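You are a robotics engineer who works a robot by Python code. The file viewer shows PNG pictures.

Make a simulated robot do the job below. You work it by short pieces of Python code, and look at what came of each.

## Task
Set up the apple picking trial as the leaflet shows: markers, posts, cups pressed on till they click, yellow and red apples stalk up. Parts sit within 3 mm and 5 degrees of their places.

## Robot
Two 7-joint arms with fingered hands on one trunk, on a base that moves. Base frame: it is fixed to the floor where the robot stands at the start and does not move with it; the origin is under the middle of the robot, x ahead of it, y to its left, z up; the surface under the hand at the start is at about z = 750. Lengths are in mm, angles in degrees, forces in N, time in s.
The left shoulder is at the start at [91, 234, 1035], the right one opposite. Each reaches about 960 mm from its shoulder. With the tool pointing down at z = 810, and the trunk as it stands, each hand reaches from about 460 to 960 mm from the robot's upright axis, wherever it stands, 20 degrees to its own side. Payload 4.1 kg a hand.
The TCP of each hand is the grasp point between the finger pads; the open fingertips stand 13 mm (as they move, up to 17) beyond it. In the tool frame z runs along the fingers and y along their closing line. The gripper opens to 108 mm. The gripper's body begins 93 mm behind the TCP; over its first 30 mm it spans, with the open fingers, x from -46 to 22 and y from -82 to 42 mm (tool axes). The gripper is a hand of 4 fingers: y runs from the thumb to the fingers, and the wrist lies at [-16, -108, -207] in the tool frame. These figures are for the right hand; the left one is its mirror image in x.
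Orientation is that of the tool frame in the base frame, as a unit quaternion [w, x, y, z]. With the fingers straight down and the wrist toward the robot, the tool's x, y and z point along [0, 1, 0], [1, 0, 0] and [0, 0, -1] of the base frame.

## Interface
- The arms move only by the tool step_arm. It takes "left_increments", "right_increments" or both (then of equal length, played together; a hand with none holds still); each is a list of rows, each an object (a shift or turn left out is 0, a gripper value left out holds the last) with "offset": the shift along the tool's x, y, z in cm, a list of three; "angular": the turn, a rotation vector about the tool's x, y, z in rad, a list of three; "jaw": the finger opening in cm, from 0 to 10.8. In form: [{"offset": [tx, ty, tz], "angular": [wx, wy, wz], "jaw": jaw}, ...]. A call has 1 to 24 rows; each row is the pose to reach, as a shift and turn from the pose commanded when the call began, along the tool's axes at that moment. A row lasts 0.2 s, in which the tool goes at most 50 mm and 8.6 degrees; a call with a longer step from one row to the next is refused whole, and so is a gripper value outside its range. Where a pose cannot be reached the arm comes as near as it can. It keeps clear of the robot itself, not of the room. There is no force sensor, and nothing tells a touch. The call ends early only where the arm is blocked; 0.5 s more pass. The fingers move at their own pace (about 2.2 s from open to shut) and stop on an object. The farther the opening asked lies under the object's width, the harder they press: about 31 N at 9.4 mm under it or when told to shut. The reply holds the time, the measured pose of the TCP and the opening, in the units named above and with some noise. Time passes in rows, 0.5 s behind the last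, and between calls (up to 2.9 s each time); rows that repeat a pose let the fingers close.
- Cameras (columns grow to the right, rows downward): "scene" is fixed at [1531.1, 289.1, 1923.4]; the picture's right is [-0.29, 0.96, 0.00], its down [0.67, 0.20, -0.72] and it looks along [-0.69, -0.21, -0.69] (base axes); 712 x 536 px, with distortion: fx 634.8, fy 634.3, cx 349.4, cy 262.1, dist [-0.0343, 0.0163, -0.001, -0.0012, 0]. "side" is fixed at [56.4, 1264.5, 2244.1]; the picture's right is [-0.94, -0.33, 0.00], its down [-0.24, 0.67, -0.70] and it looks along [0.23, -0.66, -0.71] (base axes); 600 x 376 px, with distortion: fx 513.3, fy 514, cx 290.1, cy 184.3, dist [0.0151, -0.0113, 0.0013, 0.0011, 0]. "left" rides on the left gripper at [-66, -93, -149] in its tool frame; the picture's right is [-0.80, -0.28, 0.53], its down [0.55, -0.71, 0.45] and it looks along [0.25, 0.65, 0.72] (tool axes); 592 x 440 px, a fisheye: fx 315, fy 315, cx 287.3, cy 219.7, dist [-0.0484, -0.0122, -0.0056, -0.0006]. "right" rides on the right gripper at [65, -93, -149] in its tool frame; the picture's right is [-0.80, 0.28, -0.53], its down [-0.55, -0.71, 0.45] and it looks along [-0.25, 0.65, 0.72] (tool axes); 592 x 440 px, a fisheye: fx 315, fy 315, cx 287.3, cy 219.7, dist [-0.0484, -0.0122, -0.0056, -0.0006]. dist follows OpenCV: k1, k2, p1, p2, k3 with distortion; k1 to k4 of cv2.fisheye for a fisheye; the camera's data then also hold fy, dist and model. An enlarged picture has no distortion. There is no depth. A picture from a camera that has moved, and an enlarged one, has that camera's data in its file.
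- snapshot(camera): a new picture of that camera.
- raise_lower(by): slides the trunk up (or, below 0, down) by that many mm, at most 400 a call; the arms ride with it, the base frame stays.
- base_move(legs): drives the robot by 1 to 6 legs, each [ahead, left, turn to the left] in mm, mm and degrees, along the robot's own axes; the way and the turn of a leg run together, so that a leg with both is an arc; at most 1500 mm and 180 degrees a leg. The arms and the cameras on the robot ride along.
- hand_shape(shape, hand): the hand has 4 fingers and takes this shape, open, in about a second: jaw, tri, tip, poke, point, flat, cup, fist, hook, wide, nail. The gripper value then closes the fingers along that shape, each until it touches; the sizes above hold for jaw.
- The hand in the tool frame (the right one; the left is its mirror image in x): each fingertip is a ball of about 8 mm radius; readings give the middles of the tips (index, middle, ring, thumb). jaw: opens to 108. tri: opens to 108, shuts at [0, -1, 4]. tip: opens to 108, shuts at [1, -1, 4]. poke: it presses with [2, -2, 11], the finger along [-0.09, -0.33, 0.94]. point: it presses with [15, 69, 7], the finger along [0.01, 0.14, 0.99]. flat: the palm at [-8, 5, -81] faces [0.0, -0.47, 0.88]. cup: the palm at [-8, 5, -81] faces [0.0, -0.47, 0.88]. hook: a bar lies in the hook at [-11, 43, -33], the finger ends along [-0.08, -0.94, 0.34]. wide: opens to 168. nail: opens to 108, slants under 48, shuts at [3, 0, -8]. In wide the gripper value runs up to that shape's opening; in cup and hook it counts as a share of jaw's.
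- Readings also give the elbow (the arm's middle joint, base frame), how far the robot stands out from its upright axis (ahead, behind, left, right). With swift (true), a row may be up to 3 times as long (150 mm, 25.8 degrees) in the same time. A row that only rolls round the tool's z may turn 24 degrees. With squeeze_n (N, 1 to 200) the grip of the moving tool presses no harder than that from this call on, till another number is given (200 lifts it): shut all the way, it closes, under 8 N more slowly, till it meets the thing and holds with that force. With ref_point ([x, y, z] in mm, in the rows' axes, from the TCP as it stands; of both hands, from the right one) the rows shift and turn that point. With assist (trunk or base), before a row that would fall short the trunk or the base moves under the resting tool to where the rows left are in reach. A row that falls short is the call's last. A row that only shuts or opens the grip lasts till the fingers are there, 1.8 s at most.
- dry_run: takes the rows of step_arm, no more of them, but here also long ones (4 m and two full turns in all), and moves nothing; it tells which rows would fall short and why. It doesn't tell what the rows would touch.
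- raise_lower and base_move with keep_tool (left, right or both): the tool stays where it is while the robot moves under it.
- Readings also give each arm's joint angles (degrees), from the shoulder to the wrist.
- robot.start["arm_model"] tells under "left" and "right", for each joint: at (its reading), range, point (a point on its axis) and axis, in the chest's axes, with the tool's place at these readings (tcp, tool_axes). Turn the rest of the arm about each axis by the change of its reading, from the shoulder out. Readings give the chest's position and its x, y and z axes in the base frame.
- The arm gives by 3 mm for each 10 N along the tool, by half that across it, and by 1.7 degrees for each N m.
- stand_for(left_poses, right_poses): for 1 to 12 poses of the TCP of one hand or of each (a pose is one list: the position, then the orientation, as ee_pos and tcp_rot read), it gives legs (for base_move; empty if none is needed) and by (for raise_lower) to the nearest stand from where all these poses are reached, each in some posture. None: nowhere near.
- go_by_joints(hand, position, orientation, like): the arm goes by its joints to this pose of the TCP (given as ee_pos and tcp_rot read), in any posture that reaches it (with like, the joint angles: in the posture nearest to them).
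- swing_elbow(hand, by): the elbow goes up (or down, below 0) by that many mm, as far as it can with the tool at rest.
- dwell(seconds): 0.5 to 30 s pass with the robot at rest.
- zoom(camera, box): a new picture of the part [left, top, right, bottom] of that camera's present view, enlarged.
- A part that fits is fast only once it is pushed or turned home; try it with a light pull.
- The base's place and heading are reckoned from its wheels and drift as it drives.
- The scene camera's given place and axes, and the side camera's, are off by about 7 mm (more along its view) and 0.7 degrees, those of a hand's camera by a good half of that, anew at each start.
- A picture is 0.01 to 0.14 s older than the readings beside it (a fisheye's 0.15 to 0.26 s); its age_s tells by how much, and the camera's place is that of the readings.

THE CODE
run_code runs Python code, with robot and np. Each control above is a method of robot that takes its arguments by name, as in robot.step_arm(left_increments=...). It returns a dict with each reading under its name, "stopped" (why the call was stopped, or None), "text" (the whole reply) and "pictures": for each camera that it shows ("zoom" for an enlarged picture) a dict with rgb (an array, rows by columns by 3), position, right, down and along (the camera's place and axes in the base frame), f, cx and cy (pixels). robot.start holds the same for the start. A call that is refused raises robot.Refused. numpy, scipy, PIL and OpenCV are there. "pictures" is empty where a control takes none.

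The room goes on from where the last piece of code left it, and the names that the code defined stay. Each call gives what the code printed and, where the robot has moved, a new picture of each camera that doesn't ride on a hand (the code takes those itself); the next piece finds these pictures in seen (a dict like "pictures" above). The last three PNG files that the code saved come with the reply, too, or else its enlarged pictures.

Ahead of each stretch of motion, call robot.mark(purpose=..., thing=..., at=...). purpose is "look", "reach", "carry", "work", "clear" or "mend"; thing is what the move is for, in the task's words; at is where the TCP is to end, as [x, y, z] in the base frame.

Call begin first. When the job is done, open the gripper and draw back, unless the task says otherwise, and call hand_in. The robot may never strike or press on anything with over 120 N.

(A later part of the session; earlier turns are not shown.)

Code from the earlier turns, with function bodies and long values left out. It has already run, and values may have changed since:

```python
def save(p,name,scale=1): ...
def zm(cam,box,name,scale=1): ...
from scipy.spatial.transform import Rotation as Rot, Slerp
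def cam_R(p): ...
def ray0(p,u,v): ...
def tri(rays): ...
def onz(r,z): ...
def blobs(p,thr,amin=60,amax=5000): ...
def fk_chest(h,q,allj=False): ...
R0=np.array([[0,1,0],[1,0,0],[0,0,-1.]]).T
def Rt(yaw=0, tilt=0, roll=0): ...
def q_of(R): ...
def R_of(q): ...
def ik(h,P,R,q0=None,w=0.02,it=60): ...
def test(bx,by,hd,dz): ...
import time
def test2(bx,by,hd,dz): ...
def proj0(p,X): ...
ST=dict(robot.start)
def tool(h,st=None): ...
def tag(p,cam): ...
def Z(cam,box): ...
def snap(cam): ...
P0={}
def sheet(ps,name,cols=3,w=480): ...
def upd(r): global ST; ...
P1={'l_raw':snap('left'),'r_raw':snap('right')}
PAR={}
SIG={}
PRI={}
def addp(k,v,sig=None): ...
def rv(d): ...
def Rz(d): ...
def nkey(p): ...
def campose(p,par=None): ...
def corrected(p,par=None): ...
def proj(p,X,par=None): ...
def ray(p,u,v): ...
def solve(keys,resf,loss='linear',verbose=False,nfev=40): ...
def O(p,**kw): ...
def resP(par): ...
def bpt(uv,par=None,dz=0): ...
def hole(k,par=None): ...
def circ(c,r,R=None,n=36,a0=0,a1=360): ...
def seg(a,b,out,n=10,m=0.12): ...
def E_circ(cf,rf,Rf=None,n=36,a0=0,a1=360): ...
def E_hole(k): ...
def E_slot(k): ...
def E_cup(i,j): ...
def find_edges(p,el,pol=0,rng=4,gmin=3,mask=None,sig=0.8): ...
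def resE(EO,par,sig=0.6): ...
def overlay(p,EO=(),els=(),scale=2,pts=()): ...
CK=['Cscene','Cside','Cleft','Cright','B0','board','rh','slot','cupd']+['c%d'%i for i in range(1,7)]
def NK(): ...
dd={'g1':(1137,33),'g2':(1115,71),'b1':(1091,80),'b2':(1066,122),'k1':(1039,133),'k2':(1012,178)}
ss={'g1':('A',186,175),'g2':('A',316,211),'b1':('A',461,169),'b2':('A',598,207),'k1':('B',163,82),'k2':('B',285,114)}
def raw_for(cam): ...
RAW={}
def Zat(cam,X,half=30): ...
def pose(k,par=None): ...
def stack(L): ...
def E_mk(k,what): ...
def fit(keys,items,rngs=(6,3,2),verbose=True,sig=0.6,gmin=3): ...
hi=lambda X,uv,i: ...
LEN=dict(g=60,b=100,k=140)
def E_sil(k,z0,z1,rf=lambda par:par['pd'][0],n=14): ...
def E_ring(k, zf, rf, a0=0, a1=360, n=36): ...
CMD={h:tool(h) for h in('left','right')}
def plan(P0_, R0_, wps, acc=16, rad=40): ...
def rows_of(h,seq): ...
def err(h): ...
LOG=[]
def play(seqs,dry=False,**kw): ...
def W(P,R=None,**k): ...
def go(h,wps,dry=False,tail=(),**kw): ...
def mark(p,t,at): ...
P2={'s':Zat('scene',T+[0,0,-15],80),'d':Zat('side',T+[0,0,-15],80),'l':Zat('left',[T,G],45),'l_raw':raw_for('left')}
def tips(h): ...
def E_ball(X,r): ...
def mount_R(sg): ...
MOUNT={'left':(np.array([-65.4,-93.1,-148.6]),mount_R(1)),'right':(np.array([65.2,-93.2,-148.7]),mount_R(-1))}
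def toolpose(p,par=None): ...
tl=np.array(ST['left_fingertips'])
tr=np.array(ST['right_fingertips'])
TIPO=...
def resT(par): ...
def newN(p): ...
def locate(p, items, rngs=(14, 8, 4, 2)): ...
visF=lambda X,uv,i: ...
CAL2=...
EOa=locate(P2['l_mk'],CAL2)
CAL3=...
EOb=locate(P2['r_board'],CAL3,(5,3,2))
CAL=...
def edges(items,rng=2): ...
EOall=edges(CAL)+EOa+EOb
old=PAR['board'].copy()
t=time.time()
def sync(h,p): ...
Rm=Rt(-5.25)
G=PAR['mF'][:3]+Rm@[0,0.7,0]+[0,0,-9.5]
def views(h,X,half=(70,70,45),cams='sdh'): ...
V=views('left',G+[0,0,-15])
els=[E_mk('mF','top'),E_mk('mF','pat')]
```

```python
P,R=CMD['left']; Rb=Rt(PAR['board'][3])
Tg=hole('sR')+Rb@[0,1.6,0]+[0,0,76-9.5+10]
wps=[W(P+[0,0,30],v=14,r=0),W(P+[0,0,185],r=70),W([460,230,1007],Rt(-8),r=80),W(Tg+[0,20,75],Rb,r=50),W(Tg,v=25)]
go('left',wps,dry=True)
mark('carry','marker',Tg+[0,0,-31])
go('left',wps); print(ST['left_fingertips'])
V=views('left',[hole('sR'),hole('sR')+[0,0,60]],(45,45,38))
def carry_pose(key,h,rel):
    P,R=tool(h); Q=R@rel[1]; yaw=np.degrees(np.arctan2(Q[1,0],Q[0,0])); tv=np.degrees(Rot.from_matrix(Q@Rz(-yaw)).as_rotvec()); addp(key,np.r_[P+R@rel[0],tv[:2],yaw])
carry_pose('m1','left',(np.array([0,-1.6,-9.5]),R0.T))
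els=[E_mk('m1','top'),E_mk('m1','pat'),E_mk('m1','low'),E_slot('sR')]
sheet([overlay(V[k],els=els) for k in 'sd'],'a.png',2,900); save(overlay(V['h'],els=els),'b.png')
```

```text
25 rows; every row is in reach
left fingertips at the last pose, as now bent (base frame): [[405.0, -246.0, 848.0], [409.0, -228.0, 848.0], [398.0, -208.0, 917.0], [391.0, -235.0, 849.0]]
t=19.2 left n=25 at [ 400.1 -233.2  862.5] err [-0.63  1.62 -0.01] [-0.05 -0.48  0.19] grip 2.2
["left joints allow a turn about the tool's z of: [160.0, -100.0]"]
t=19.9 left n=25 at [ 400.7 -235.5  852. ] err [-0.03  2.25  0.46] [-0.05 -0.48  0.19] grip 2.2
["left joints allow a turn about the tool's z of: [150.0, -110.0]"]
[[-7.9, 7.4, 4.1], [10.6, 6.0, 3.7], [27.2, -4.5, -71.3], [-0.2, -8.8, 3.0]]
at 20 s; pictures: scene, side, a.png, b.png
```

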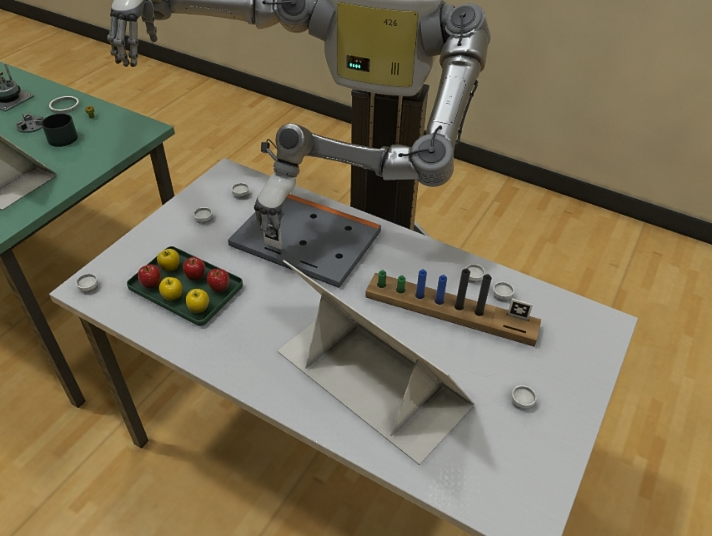

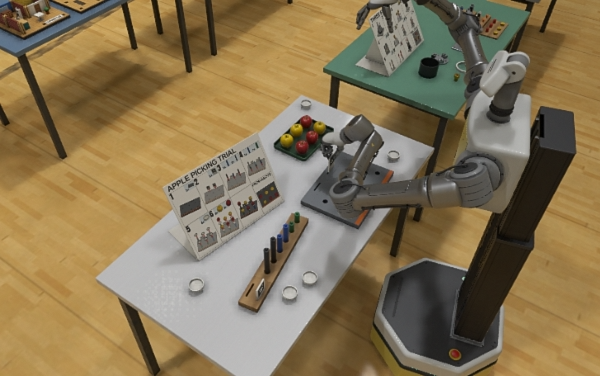

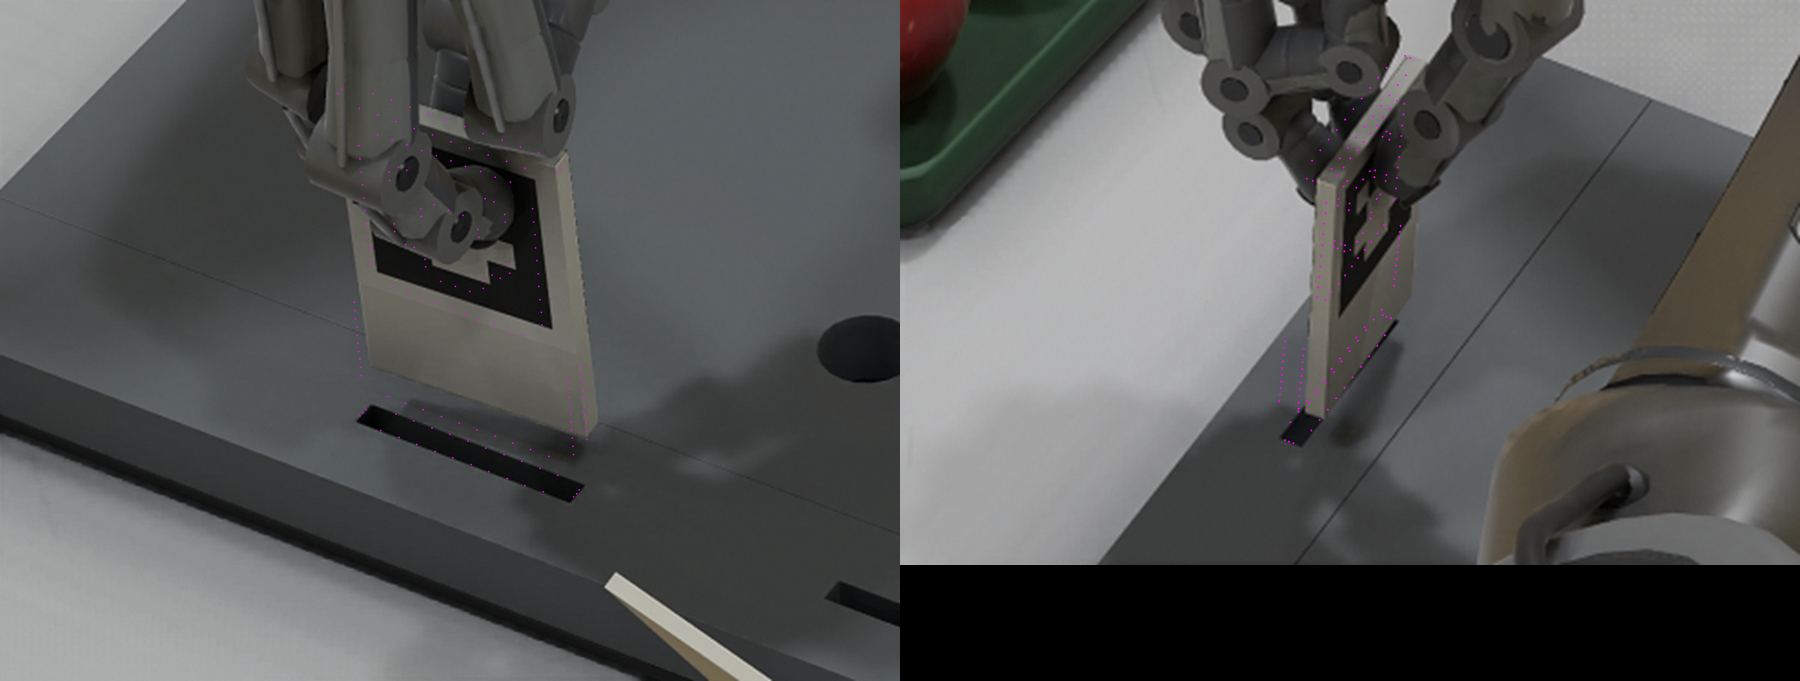

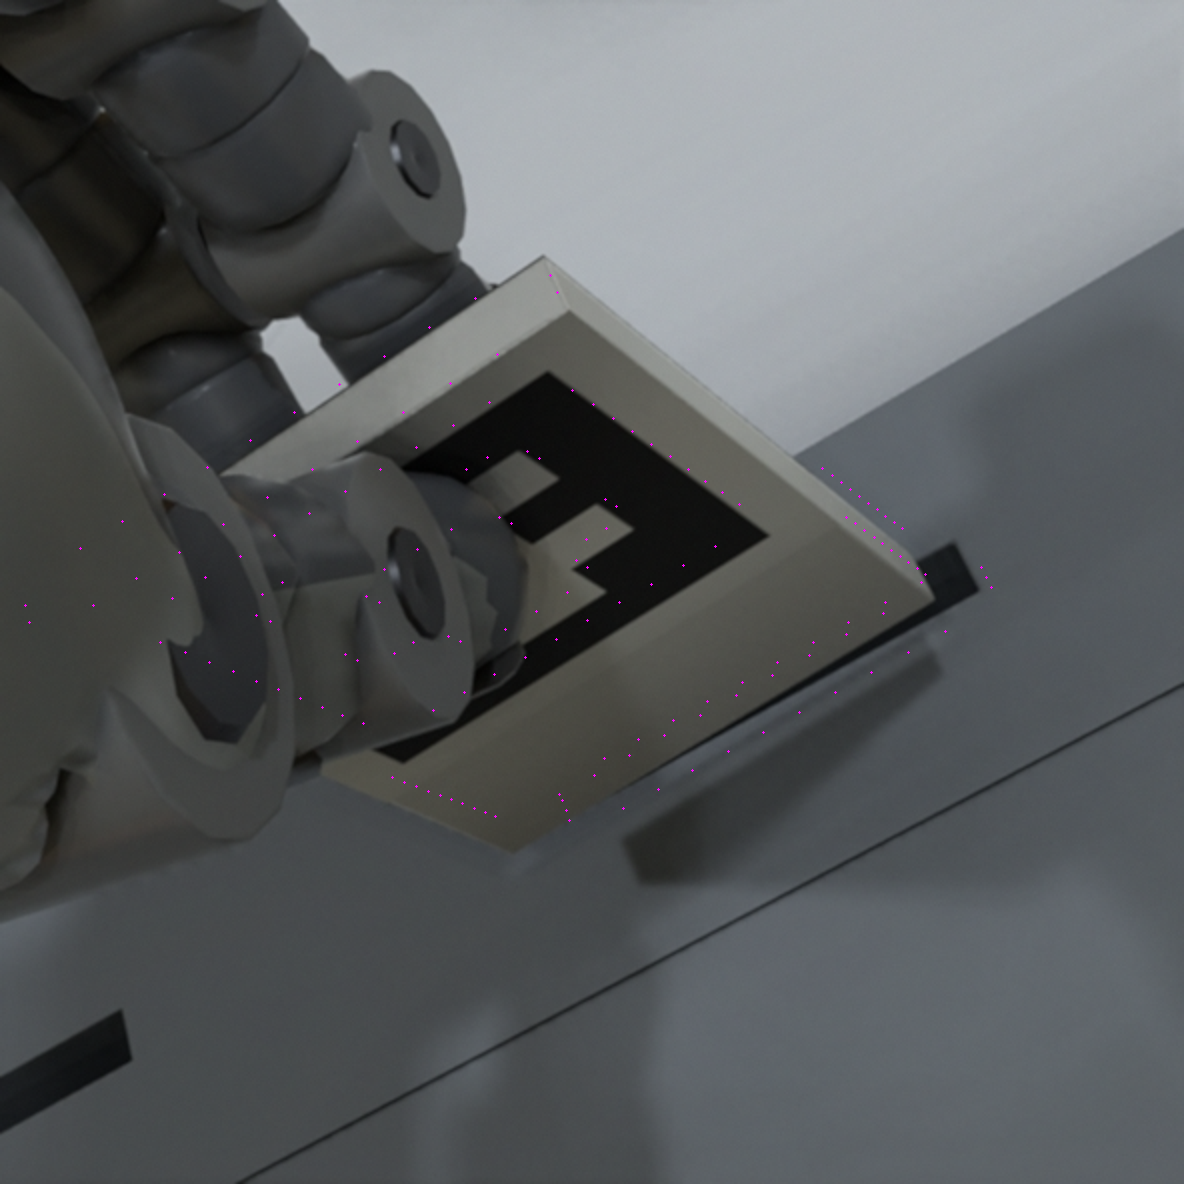

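```python
def initpts(key,pts,extra=()):
    def f(par):
        c,R=pose(key,par); return np.concatenate([(proj(p,c+R@np.array(l,float),par)[0]-uv) for p,l,uv in pts])
    solve([key]+list(extra),f); print(key,PAR[key],f(PAR))
a=712/900; b=600/900
initpts('m1',[(V['s'],(2.5,25,-76),np.array((587,436))*a),(V['s'],(2.5,-25,-76),np.array((370,365))*a),(V['s'],(2.5,-20,-45),np.array((378,272))*a),(V['s'],(2.5,20,-45),np.array((552,328))*a),(V['s'],(2.5,20,-5),np.array((537,177))*a),
(V['d'],(2.5,25,0),np.array((418,180))*b),(V['d'],(-2.5,25,0),np.array((435,184))*b),(V['d'],(2.5,25,-76),np.array((406,413))*b),(V['d'],(-2.5,25,-76),np.array((422,418))*b),(V['d'],(-2.5,-25,0),np.array((525,62))*b)])
def board_pics(h,keys):
    out=[]
    for k in keys:
        p=Zat(h,hole(k),35); out.append((p,E_slot(k) if k[0]=='s' else E_hole(k),1))
    return out
bp=board_pics('left',['sL','BR','BM','FR'])
EOb=locate(V['h'],bp,(16,8,4,2))
sheet([overlay(it[0],EOb,scale=1) for it in bp],'b.png',4,400)
def loc(key,f):
    def m(X,uv,i): c,R=pose(key); return f(R.T@(X-c))
    return m
def mk_items(key,V):
    it=[(V['h'],E_mk(key,'pat'),1,loc(key,lambda l:l[1]<-8 or l[2]<-44)),(V['h'],E_mk(key,'low'),0)]
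    if 's' in V: it+=[(V['s'],E_mk(key,'pat'),1,loc(key,lambda l:l[1]>16 or l[2]<-37)),(V['s'],E_mk(key,'low'),0),(V['s'],E_mk(key,'side'),0,loc(key,lambda l:l[1]>0))]
    if 'd' in V: it+=[(V['d'],E_mk(key,'low'),0),(V['d'],E_mk(key,'side'),0,loc(key,lambda l:l[1]>0))]
    return it
SIG['mkd']=np.array([.02,.02,.02,.05,2]); PRI['mkd']=np.array([25,2.5,20,5.1,76])
EO=fit(['m1','mkd'],mk_items('m1',V),(8,4,2))
sheet([overlay(V[k],EO,[E_slot('sR')]) for k in 'sdh'],'a.png',2,900)
sync('left',V['h'])
```

```text
m1 [ 396.43 -235.53  862.02    0.05    1.93   -8.7 ] [-0.59  5.05 -0.21  3.2  -0.68 -5.36  0.47 -3.23 -0.12 -0.74 -2.03 -1.15 -0.3   0.47 -0.11  2.43  1.96  3.41 -0.41 -2.95]
Nleft19.9 [-4.4  -0.94  2.92 -0.18 -0.64 -0.01]
m1 [ 396.45 -235.77  860.22    0.48    1.78   -8.85] +- [0.08 0.06 0.13 0.07 0.09 0.1 ]
mkd [24.81  2.58 19.74  5.1  72.51] +- [0.03 0.04 0.04 0.05 0.18]
n 188 median |res| px 0.27
true-cmd [-4.81  0.47  2.69] [-0.28 -0.97  0.09]
at 20 s; pictures: b.png, a.png
```

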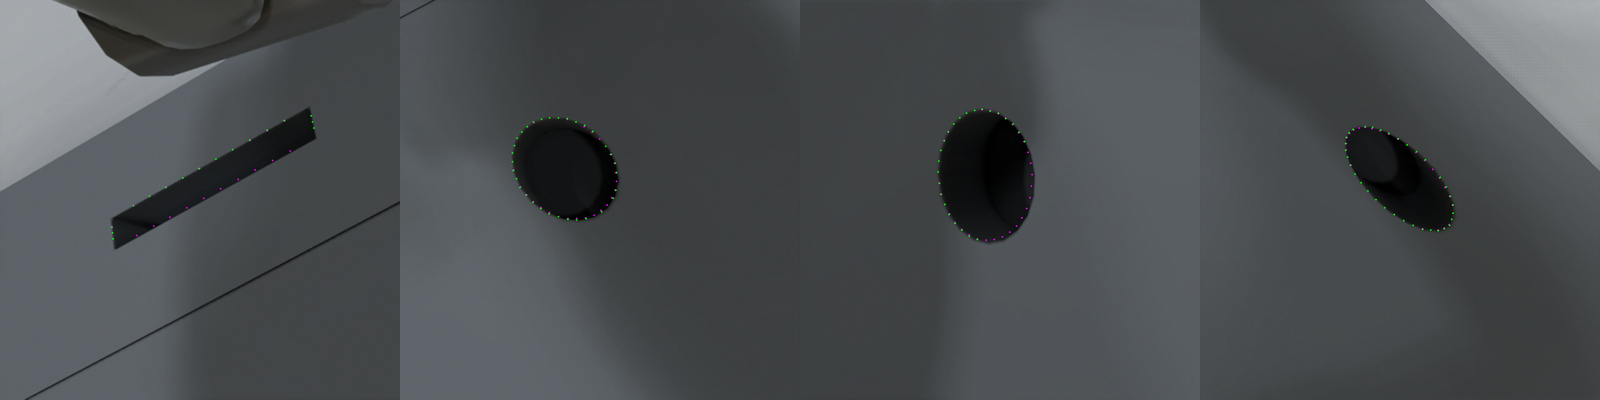

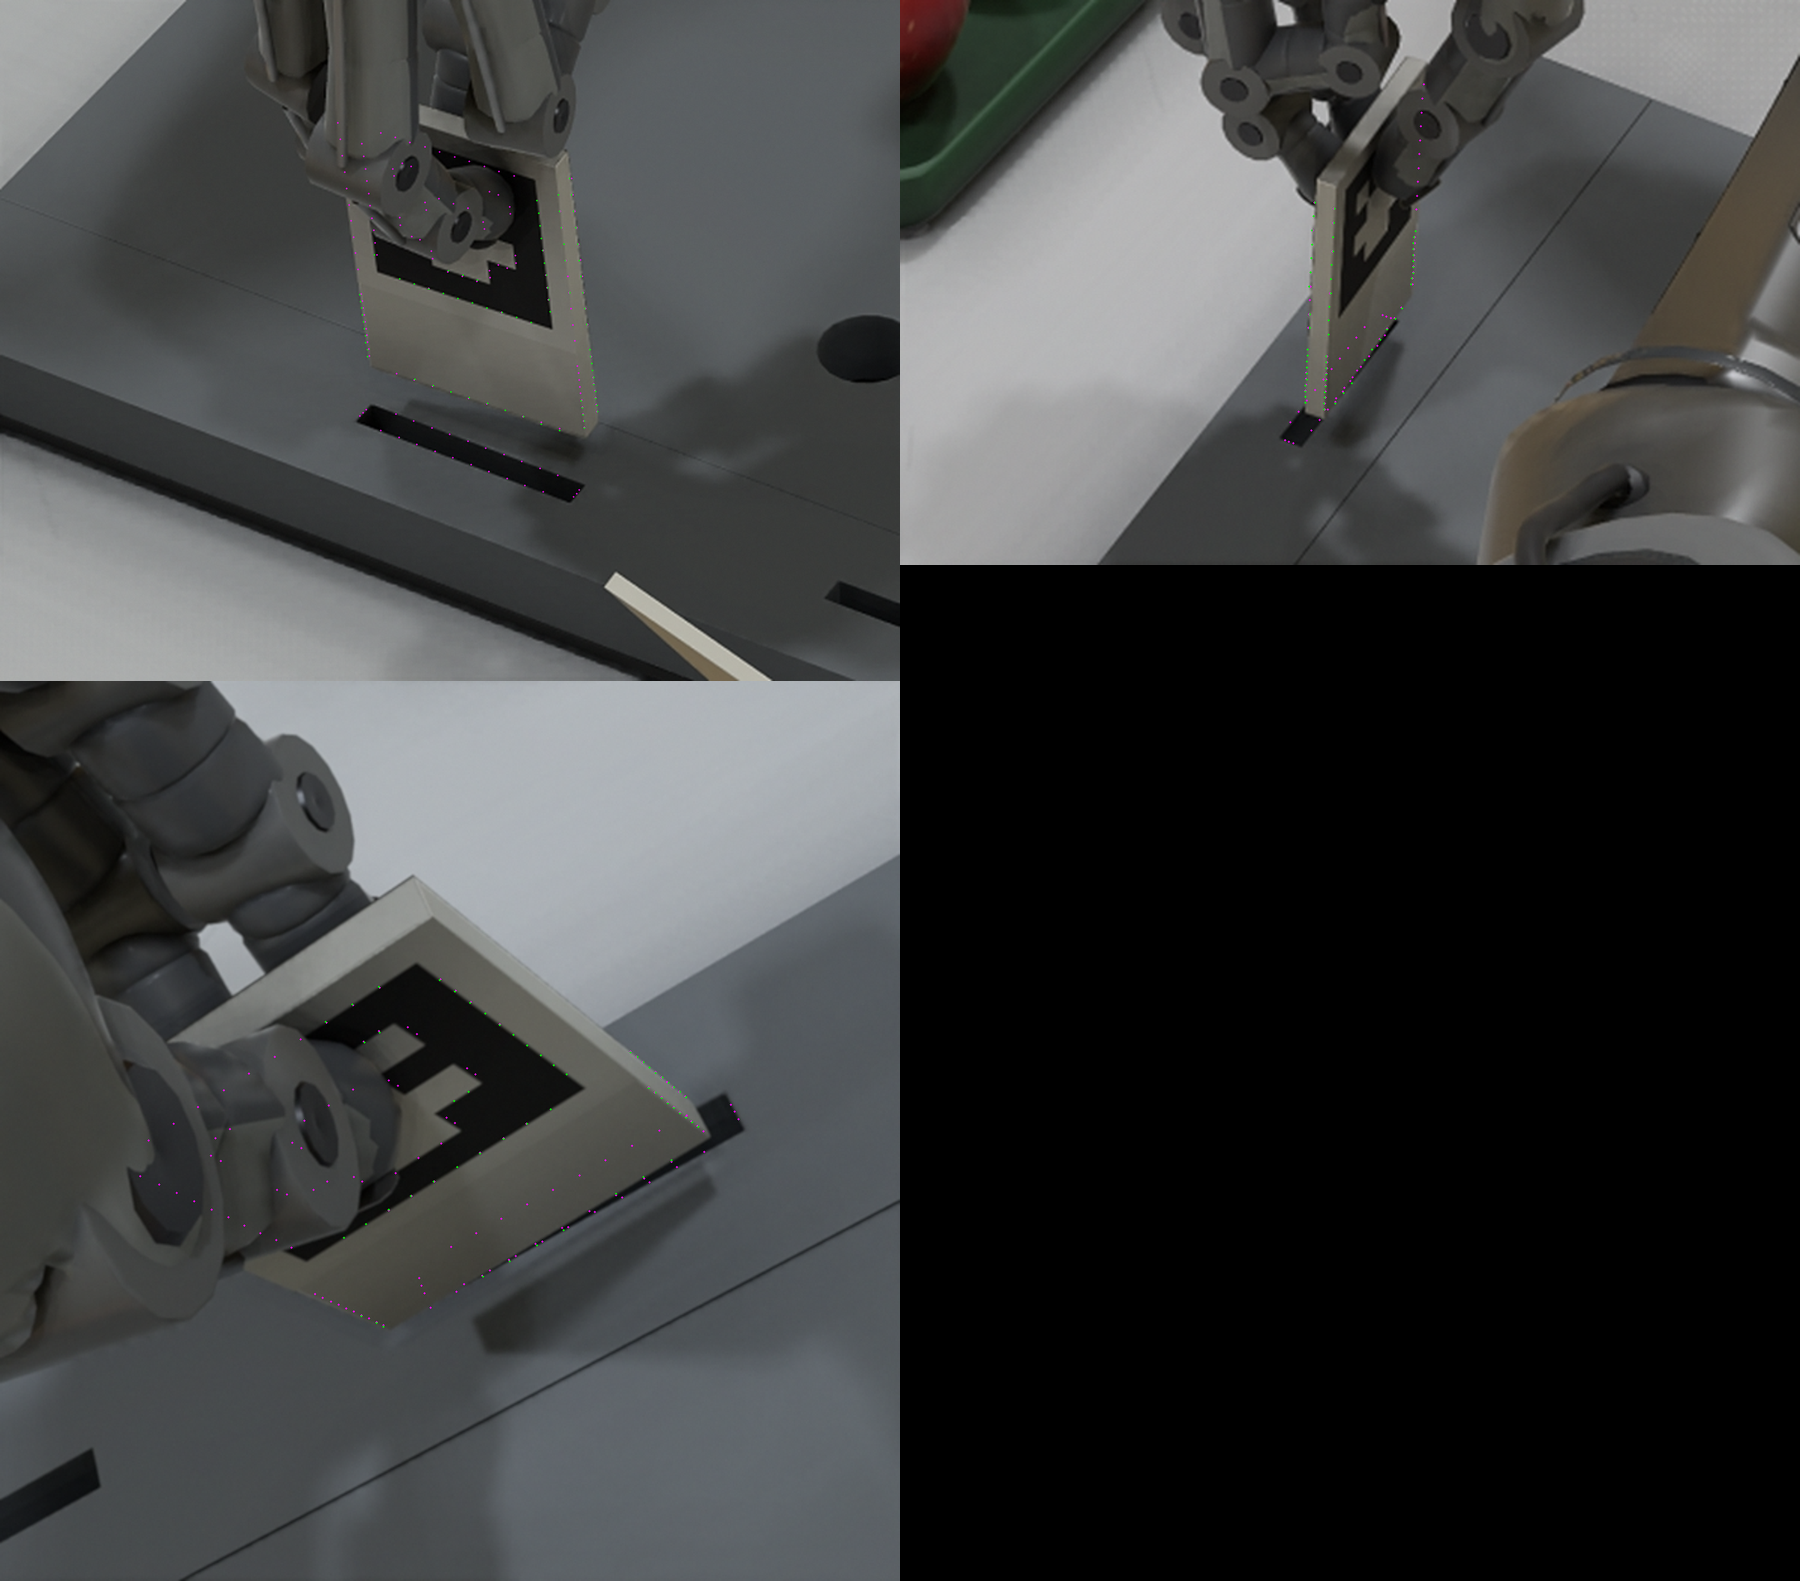

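```python
def rob(r): return np.sign(r)*np.sqrt(np.log1p(r*r))
def fit(keys,items,rngs=(6,3,2),verbose=True,sig=0.6,gmin=2):
    for rng in rngs:
        EO=[find_edges(it[0],it[1],it[2],rng,gmin=gmin,mask=it[3] if len(it)>3 else None,sig=1.0 if it[0]['cam'] in('left','right') else 0.8) for it in items]
        sg=max(sig,rng/4)
        s,SD=solve(keys,lambda par:rob(resE(EO,par,sg)),verbose=verbose and rng==rngs[-1],nfev=30)
    r=resE(EO,PAR,1)
    if verbose: print('n',len(r),'median |res| px',np.median(np.abs(r)).round(2),'share>1px',(np.abs(r)>1).mean().round(2))
    return EO
def locate(p,items,rngs=(20,10,4,2),extra=()):
    k=nkey(p); newN(p); SIG[k]=np.array([5,5,5,.7,.7,.7]); return fit([k]+list(extra),items,rngs,verbose=True)
SIG['slot']=np.array([.3,.3,.02,.02]); PRI['slot']=np.array([25.4,2.8,0,0])
EOb=locate(V['h'],bp,(6,4,3),extra=['rh','slot'])
sheet([overlay(it[0],EOb,scale=1) for it in bp],'b.png',4,450)
PAR['mkd']=np.array([25,2.5,20,5.1,72.5])
EO=fit(['m1','mkd'],mk_items('m1',V),(6,4,2))
keep=PAR['m1'].copy()
for sub in ['h','sd']:
    fit(['m1'],[it for it in mk_items('m1',V) if any(it[0] is V[k] for k in sub)],(3,2)); c,R=pose('m1'); print(sub,'bottom-slot',Rz(-PAR['board'][3])@(c-R[:,2]*PAR['mkd'][4]-hole('sR'))); PAR['m1']=keep.copy()
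sync('left',V['h'])
```

```text
Nleft19.9 [-3.85 -1.16  2.64 -0.02 -0.35 -0.04] +- [0.15 0.15 0.2  0.11 0.1  0.01]
rh [10.35] +- [0.01]
slot [25.44  2.96  0.   -0.  ] +- [0.06 0.02 0.02 0.02]
n 133 median |res| px 0.25 share>1px 0.08
m1 [ 396.49 -235.97  860.88    0.6     1.83   -9.1 ] +- [0.06 0.05 0.09 0.06 0.07 0.07]
mkd [24.97  2.52 19.98  5.1  73.37] +- [0.02 0.02 0.02 0.05 0.13]
n 194 median |res| px 0.42 share>1px 0.1
m1 [ 395.23 -236.2   862.63    0.71    1.23   -8.93] +- [0.27 0.12 0.42 0.07 0.11 0.15]
n 66 median |res| px 0.2 share>1px 0.17
h bottom-slot [-5.81  1.03 14.24]
m1 [ 396.48 -236.15  860.74    0.68    1.73   -8.69] +- [0.1  0.06 0.07 0.07 0.09 0.08]
n 137 median |res| px 0.21 share>1px 0.07
sd bottom-slot [-5.23  1.16 12.36]
true-cmd [ 0.54 -0.22 -0.27] [ 0.16  0.29 -0.03]
at 20 s; pictures: b.png
```

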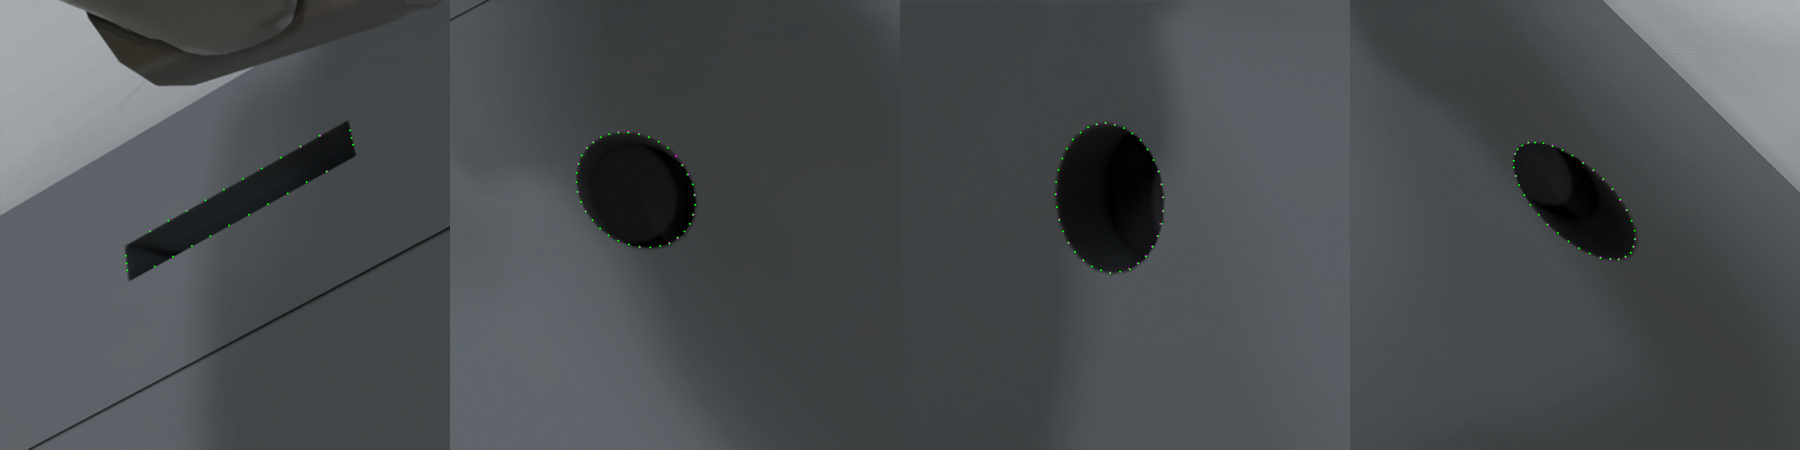

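```python
PAR['mkd']=np.array([25,2.5,20,5.1,73.]); PAR['rh']=np.array([10.35])
def want(h,key,c2,R2):
    c,R=pose(key); P,Q=CMD[h]; D_=R2@R.T; return c2+D_@(P-c),D_@Q
def setpose(key,c,Q):
    yaw=np.degrees(np.arctan2(Q[1,0]-Q[0,1],Q[0,0]+Q[1,1])); tv=np.degrees(Rot.from_matrix(Q@Rz(-yaw)).as_rotvec()); PAR[key]=np.r_[c,tv[:2],yaw][:len(PAR[key])]
    if key in PRI: PRI[key]=PAR[key].copy()
def rel_of(h,key): c,R=pose(key); P,Q=CMD[h]; return Q.T@(c-P),Q.T@R
def predict(h,key,rel): P,Q=CMD[h]; setpose(key,P+Q@rel[0],Q@rel[1])
RB=Rz(PAR['board'][3]); rel=rel_of('left','m1'); print(rel[0],np.degrees(Rot.from_matrix(rel[1]@R0).as_rotvec()))
P,Q=want('left','m1',hole('sR')+[0,0,73+3],RB)
go('left',[W(P,Q,v=8)]); print(ST['left_fingertips'])
predict('left','m1',rel)
def mk_measure(key,slot,keys,rngs=(8,4,2),cams='sdh'):
    V=views('left',[hole(slot),hole(slot)+[0,0,55]],(42,42,36),cams)
    bp=board_pics('left',keys); pk=nkey(V['h']); PAR[pk]=LASTN.copy()
    locate(V['h'],bp); LASTN[:]=PAR[pk]
    EO=fit([key],mk_items(key,V),rngs); keep=PAR[key].copy()
    for sub in ['h','sd','sdh']:
        its=[it for it in mk_items(key,V) if any(k in V and it[0] is V[k] for k in sub)]
        fit([key],its,(2,),verbose=False); c,R=pose(key); print(sub,'bottom-slot',RB.T@(c-R[:,2]*PAR['mkd'][4]-hole(slot)),'rot',PAR[key][3:]-[0,0,PAR['board'][3]]); PAR[key]=keep.copy()
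    sync('left',V['h']); rel=rel_of('left',key); print('in hand',rel[0],np.degrees(Rot.from_matrix(rel[1]@R0).as_rotvec()))
    sheet([overlay(V[k],EO,[E_slot(slot)]) for k in V],'a.png',3,660)
    return V
LASTN=PAR[nkey(V['h'])].copy()
V=mk_measure('m1','sR',['sL','BR','BM','FR'])
```

```text
[ 1.51 -0.19 -6.92] [ 2.59  0.26 -2.07]
t=21.0 left n=3 at [ 404.7 -237.2  843.3] err [ 5.41  1.85 -0.85] [ 0.44  0.73 -0.03] grip 2.2
["left joints allow a turn about the tool's z of: [70.0, -110.0]"]
[[-7.9, 7.4, 4.1], [10.6, 6.0, 3.7], [27.2, -4.5, -71.3], [-0.2, -8.8, 3.0]]
Nleft21.0 [-2.59 -0.5   1.61 -0.   -0.31  0.02] +- [0.1  0.09 0.14 0.08 0.07 0.01]
n 132 median |res| px 0.25 share>1px 0.11
m1 [ 399.55 -236.84  851.85    0.34    0.17  -11.  ] +- [0.05 0.04 0.04 0.05 0.05 0.05]
n 206 median |res| px 0.32 share>1px 0.13
h bottom-slot [0.38 1.19 2.99] rot [ 0.28  0.34 -0.07]
sd bottom-slot [-0.19  0.99  3.45] rot [0.39 0.25 0.26]
sdh bottom-slot [-0.03  1.05  3.81] rot [0.35 0.17 0.23]
true-cmd [0.83 0.58 0.23] [ 0.32  0.45 -0.08]
in hand [ 1.46 -0.67 -7.5 ] [ 2.32  0.35 -2.36]
at 21 s; pictures: scene, side, a.png
```

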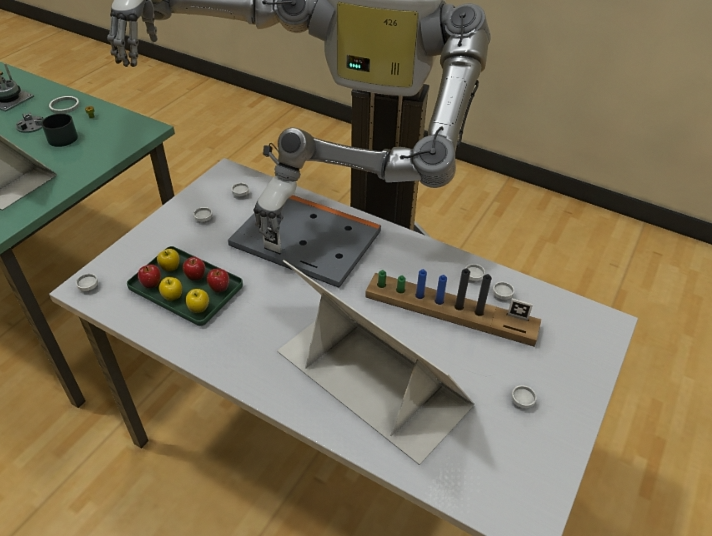

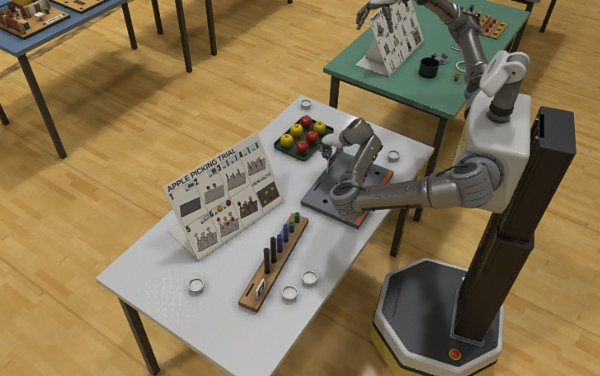

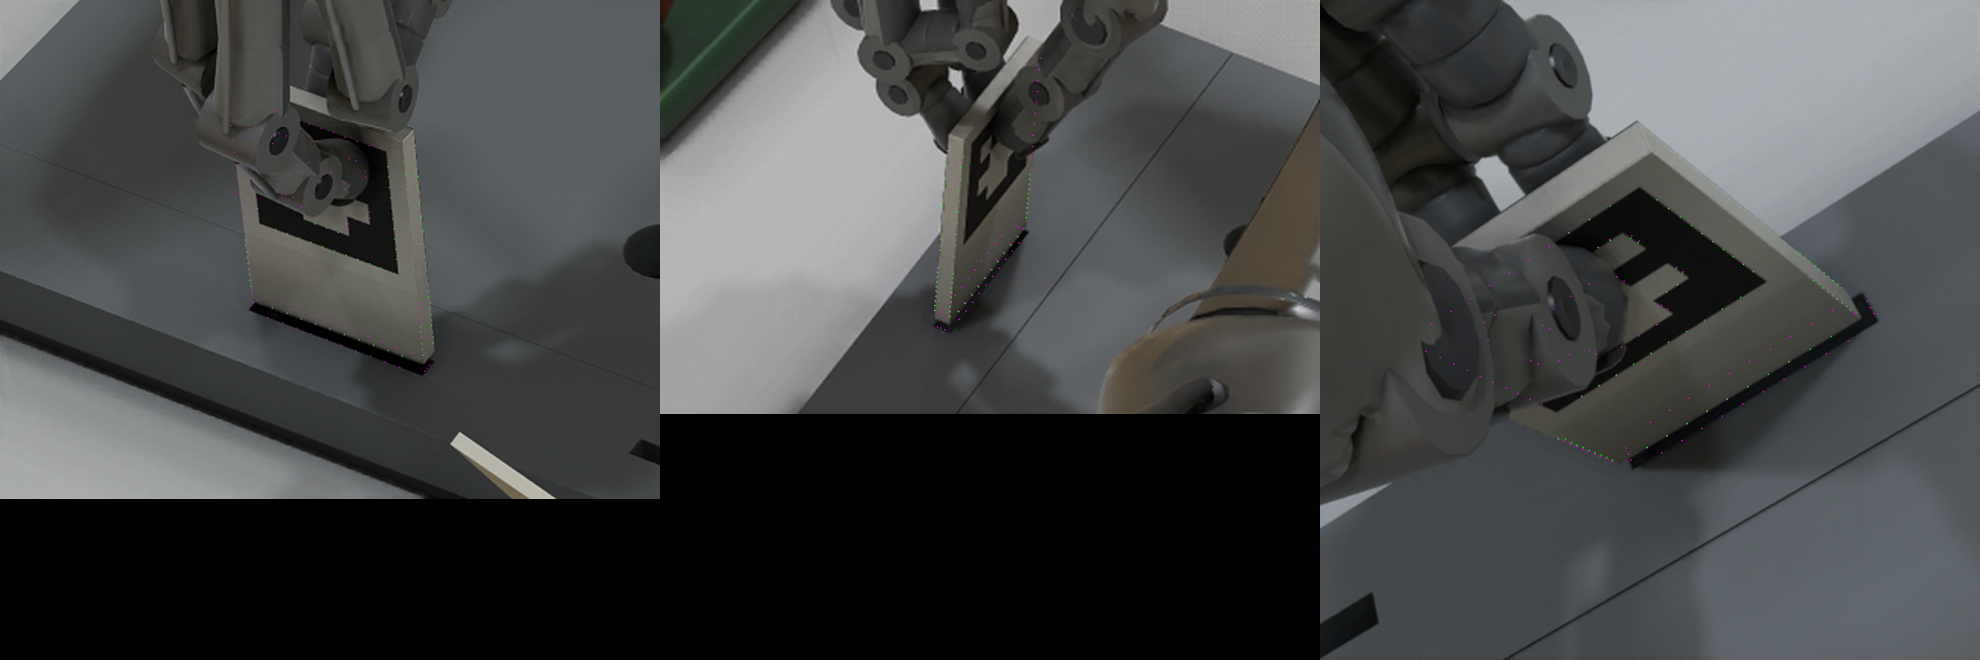

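```python
rel=rel_of('left','m1'); P,Q=CMD['left']
go('left',[W(P+RB@[0,-1.05,-2.3],Q,v=4)]); predict('left','m1',rel)
V=mk_measure('m1','sR',['sL','BR','BM','FR'],(4,2))
```

```text
t=21.7 left n=1 at [ 403.4 -239.2  841.5] err [ 3.48  0.3  -0.58] [0.04 0.36 0.04] grip 2.3
["left joints allow a turn about the tool's z of: [70.0, -110.0]"]
Nleft21.7 [-2.94 -1.08  2.35 -0.21 -0.41 -0.01] +- [0.1  0.09 0.15 0.08 0.07 0.01]
n 132 median |res| px 0.31 share>1px 0.11
m1 [ 399.   -238.61  850.07    0.21    0.11  -11.76] +- [0.05 0.05 0.04 0.06 0.06 0.06]
n 203 median |res| px 0.41 share>1px 0.23
h bottom-slot [ 0.25 -0.75  1.29] rot [-0.12  0.27 -0.6 ]
sd bottom-slot [-0.39 -1.2   1.71] rot [ 0.11  0.4  -0.3 ]
sdh bottom-slot [-0.12 -0.96  2.03] rot [ 0.23  0.1  -0.48]
true-cmd [-0.36 -0.29  0.64] [-0.19 -0.1  -0.02]
in hand [ 1.   -0.54 -7.38] [ 2.37  0.38 -1.61]
at 22 s; pictures: scene, side, a.png
```

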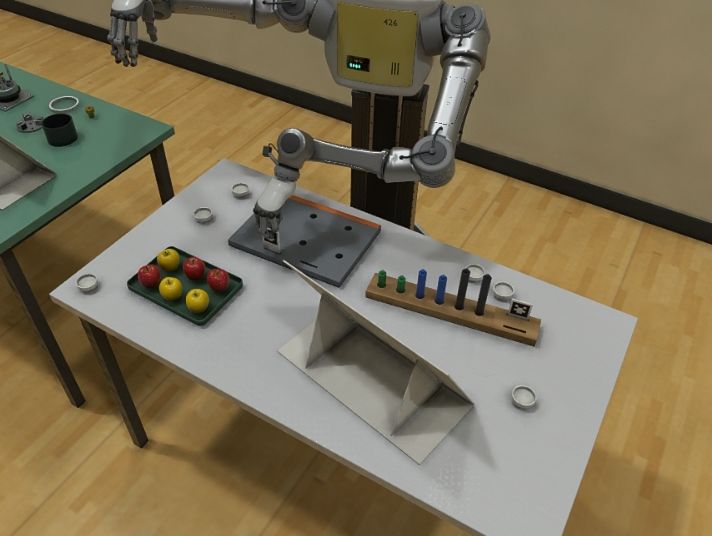

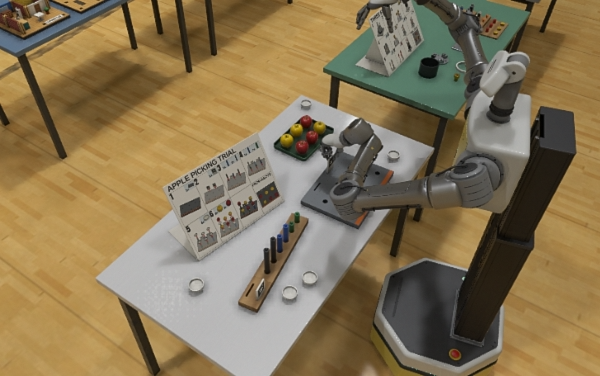

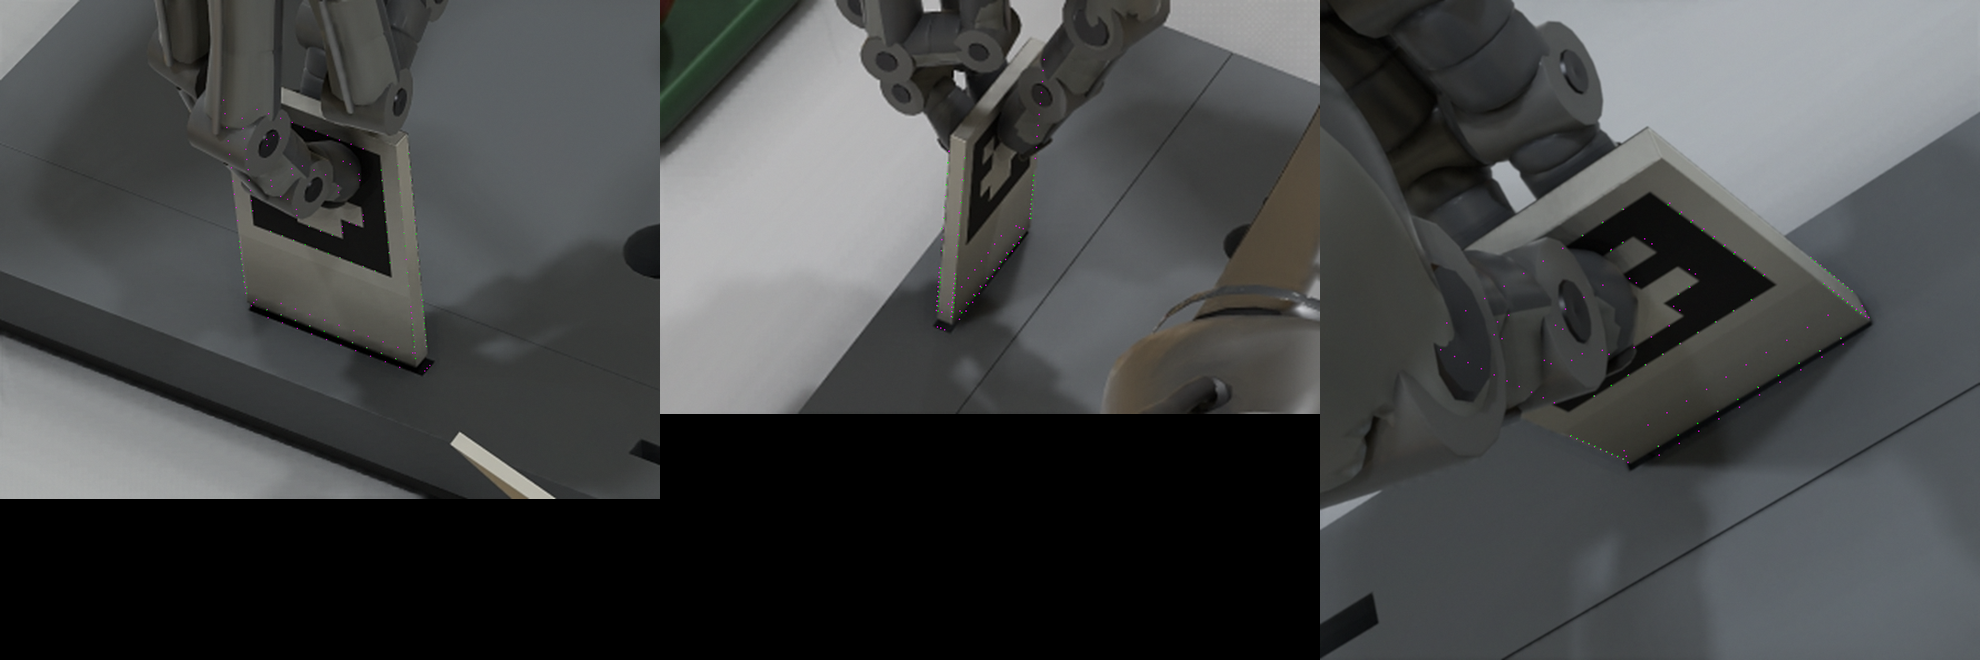

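```python
print(raw_for('left')['position'],raw_for('left')['age_s']); RAW.clear(); print(raw_for('left')['position'],raw_for('left')['age_s'])
V=mk_measure('m1','sR',['sL','BR','BM','FR'],(4,2))
for l in LOG[-4:]: print(l[3]['left_joint angles'],l[3]['chest position'],l[3]['chest axes'],l[3]['robot x, y, heading'])
```

```text
[ 292.4 -279.6  986.1] 0.19
[ 292.4 -279.6  986.1] 0.19
Nleft21.7 [-2.82 -1.08  2.13 -0.16 -0.32  0.01] +- [0.09 0.09 0.14 0.08 0.07 0.01]
n 132 median |res| px 0.26 share>1px 0.11
m1 [ 399.   -238.63  849.94    0.18    0.24  -11.72] +- [0.05 0.05 0.04 0.06 0.05 0.06]
n 203 median |res| px 0.4 share>1px 0.13
h bottom-slot [ 0.07 -0.82  1.22] rot [-0.09  0.38 -0.57]
sd bottom-slot [-0.39 -1.2   1.71] rot [ 0.12  0.4  -0.3 ]
sdh bottom-slot [-0.27 -1.04  1.89] rot [ 0.2   0.24 -0.46]
true-cmd [ 0.12 -0.   -0.22] [0.04 0.09 0.02]
in hand [ 0.96 -0.66 -7.47] [ 2.39  0.3  -1.64]
[62.6, 12.7, -77.1, 99.3, 24.8, -87.3, 85.6] [-176.1, -89.9, 1208.9] [[1.0, 0.0045, -0.0036], [-0.0045, 1.0, 0.0022], [0.0036, -0.0022, 1.0]] [-180.8, -88.3, 0.4]
[61.9, 12.1, -77.8, 98.0, 23.9, -86.3, 85.7] [-176.0, -90.1, 1208.9] [[1.0, 0.0045, -0.0037], [-0.0045, 1.0, 0.0024], [0.0037, -0.0024, 1.0]] [-180.8, -88.3, 0.4]
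[61.3, 12.5, -79.0, 97.3, 21.9, -83.3, 84.6] [-176.0, -89.9, 1208.9] [[1.0, 0.0045, -0.0037], [-0.0045, 1.0, 0.0023], [0.0037, -0.0022, 1.0]] [-180.8, -88.3, 0.4]
[61.2, 12.2, -79.1, 97.0, 21.8, -83.1, 84.7] [-176.1, -90.0, 1208.9] [[1.0, 0.0045, -0.0036], [-0.0045, 1.0, 0.0023], [0.0037, -0.0023, 1.0]] [-180.8, -88.3, 0.4]
at 22 s; pictures: a.png
```

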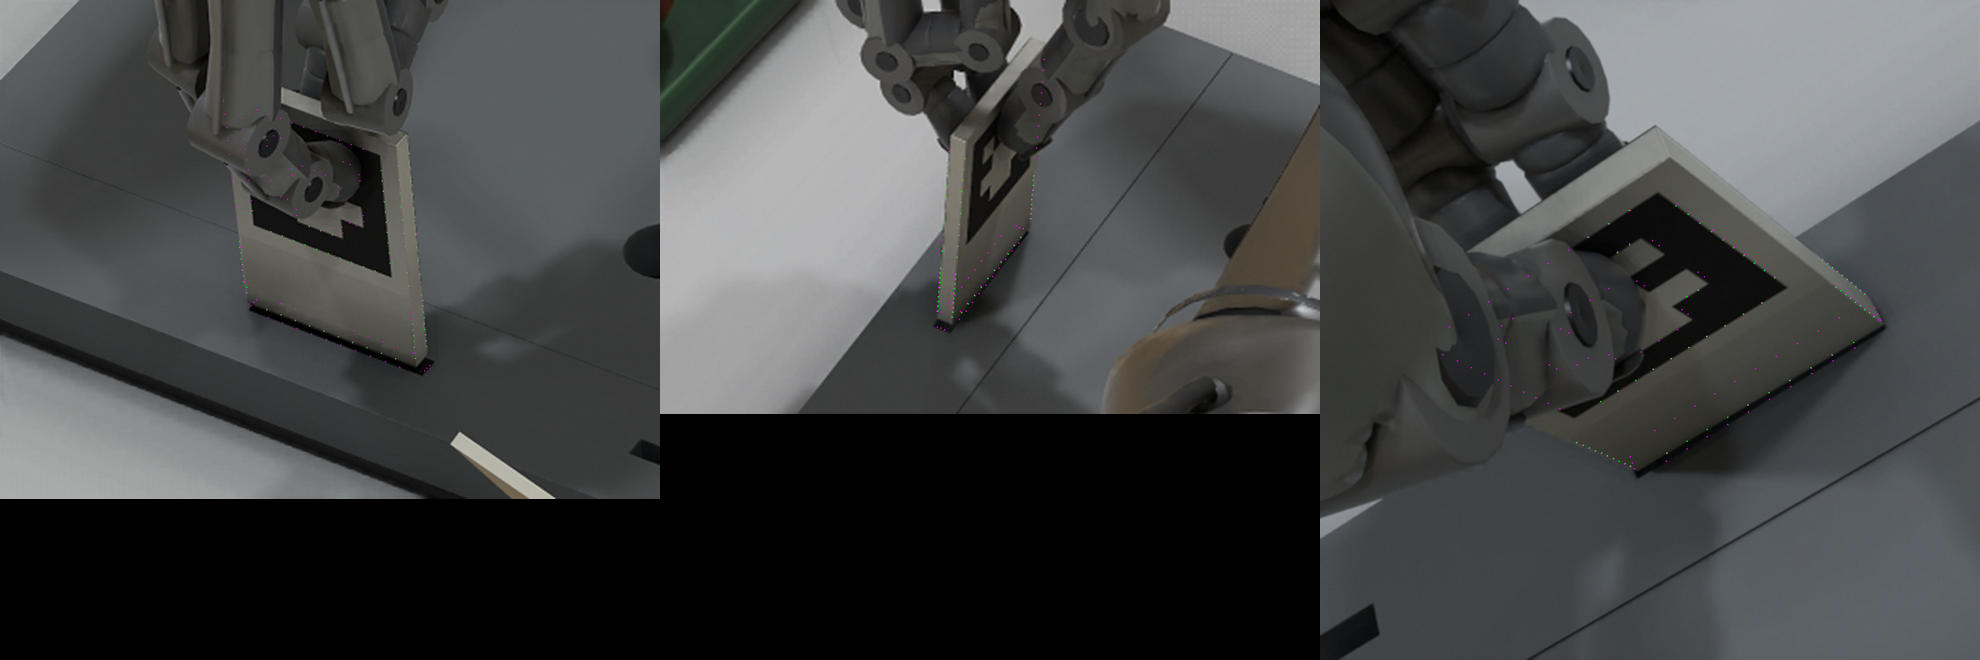

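```python
r=upd(robot.dwell(seconds=0.6)); print(r['clock'],r['left_ee_pos'],r['left_joint angles'],raw_for('left')['position'])
V=mk_measure('m1','sR',['sL','BR','BM','FR'],(4,2))
```

```text
22.3 [403.5, -238.9, 841.5] [61.2, 12.3, -79.1, 97.0, 21.8, -83.1, 84.7] [ 292.5 -279.4  986.1]
Nleft22.3 [-2.99 -1.52  2.39 -0.23 -0.45 -0.03] +- [0.1  0.09 0.14 0.08 0.07 0.01]
n 132 median |res| px 0.27 share>1px 0.05
m1 [ 399.14 -238.44  850.12   -0.      0.13  -11.54] +- [0.05 0.04 0.04 0.05 0.05 0.05]
n 203 median |res| px 0.33 share>1px 0.11
h bottom-slot [ 0.39 -0.99  1.43] rot [-0.14  0.2  -0.62]
sd bottom-slot [-0.18 -0.98  1.83] rot [ 0.13  0.35 -0.26]
sdh bottom-slot [ 0.02 -1.02  2.08] rot [-0.    0.13 -0.32]
true-cmd [-0.05 -0.22  0.28] [-0.07 -0.14 -0.02]
in hand [ 1.4  -0.55 -7.37] [ 2.4   0.18 -1.84]
at 22 s; pictures: scene, side, a.png
```

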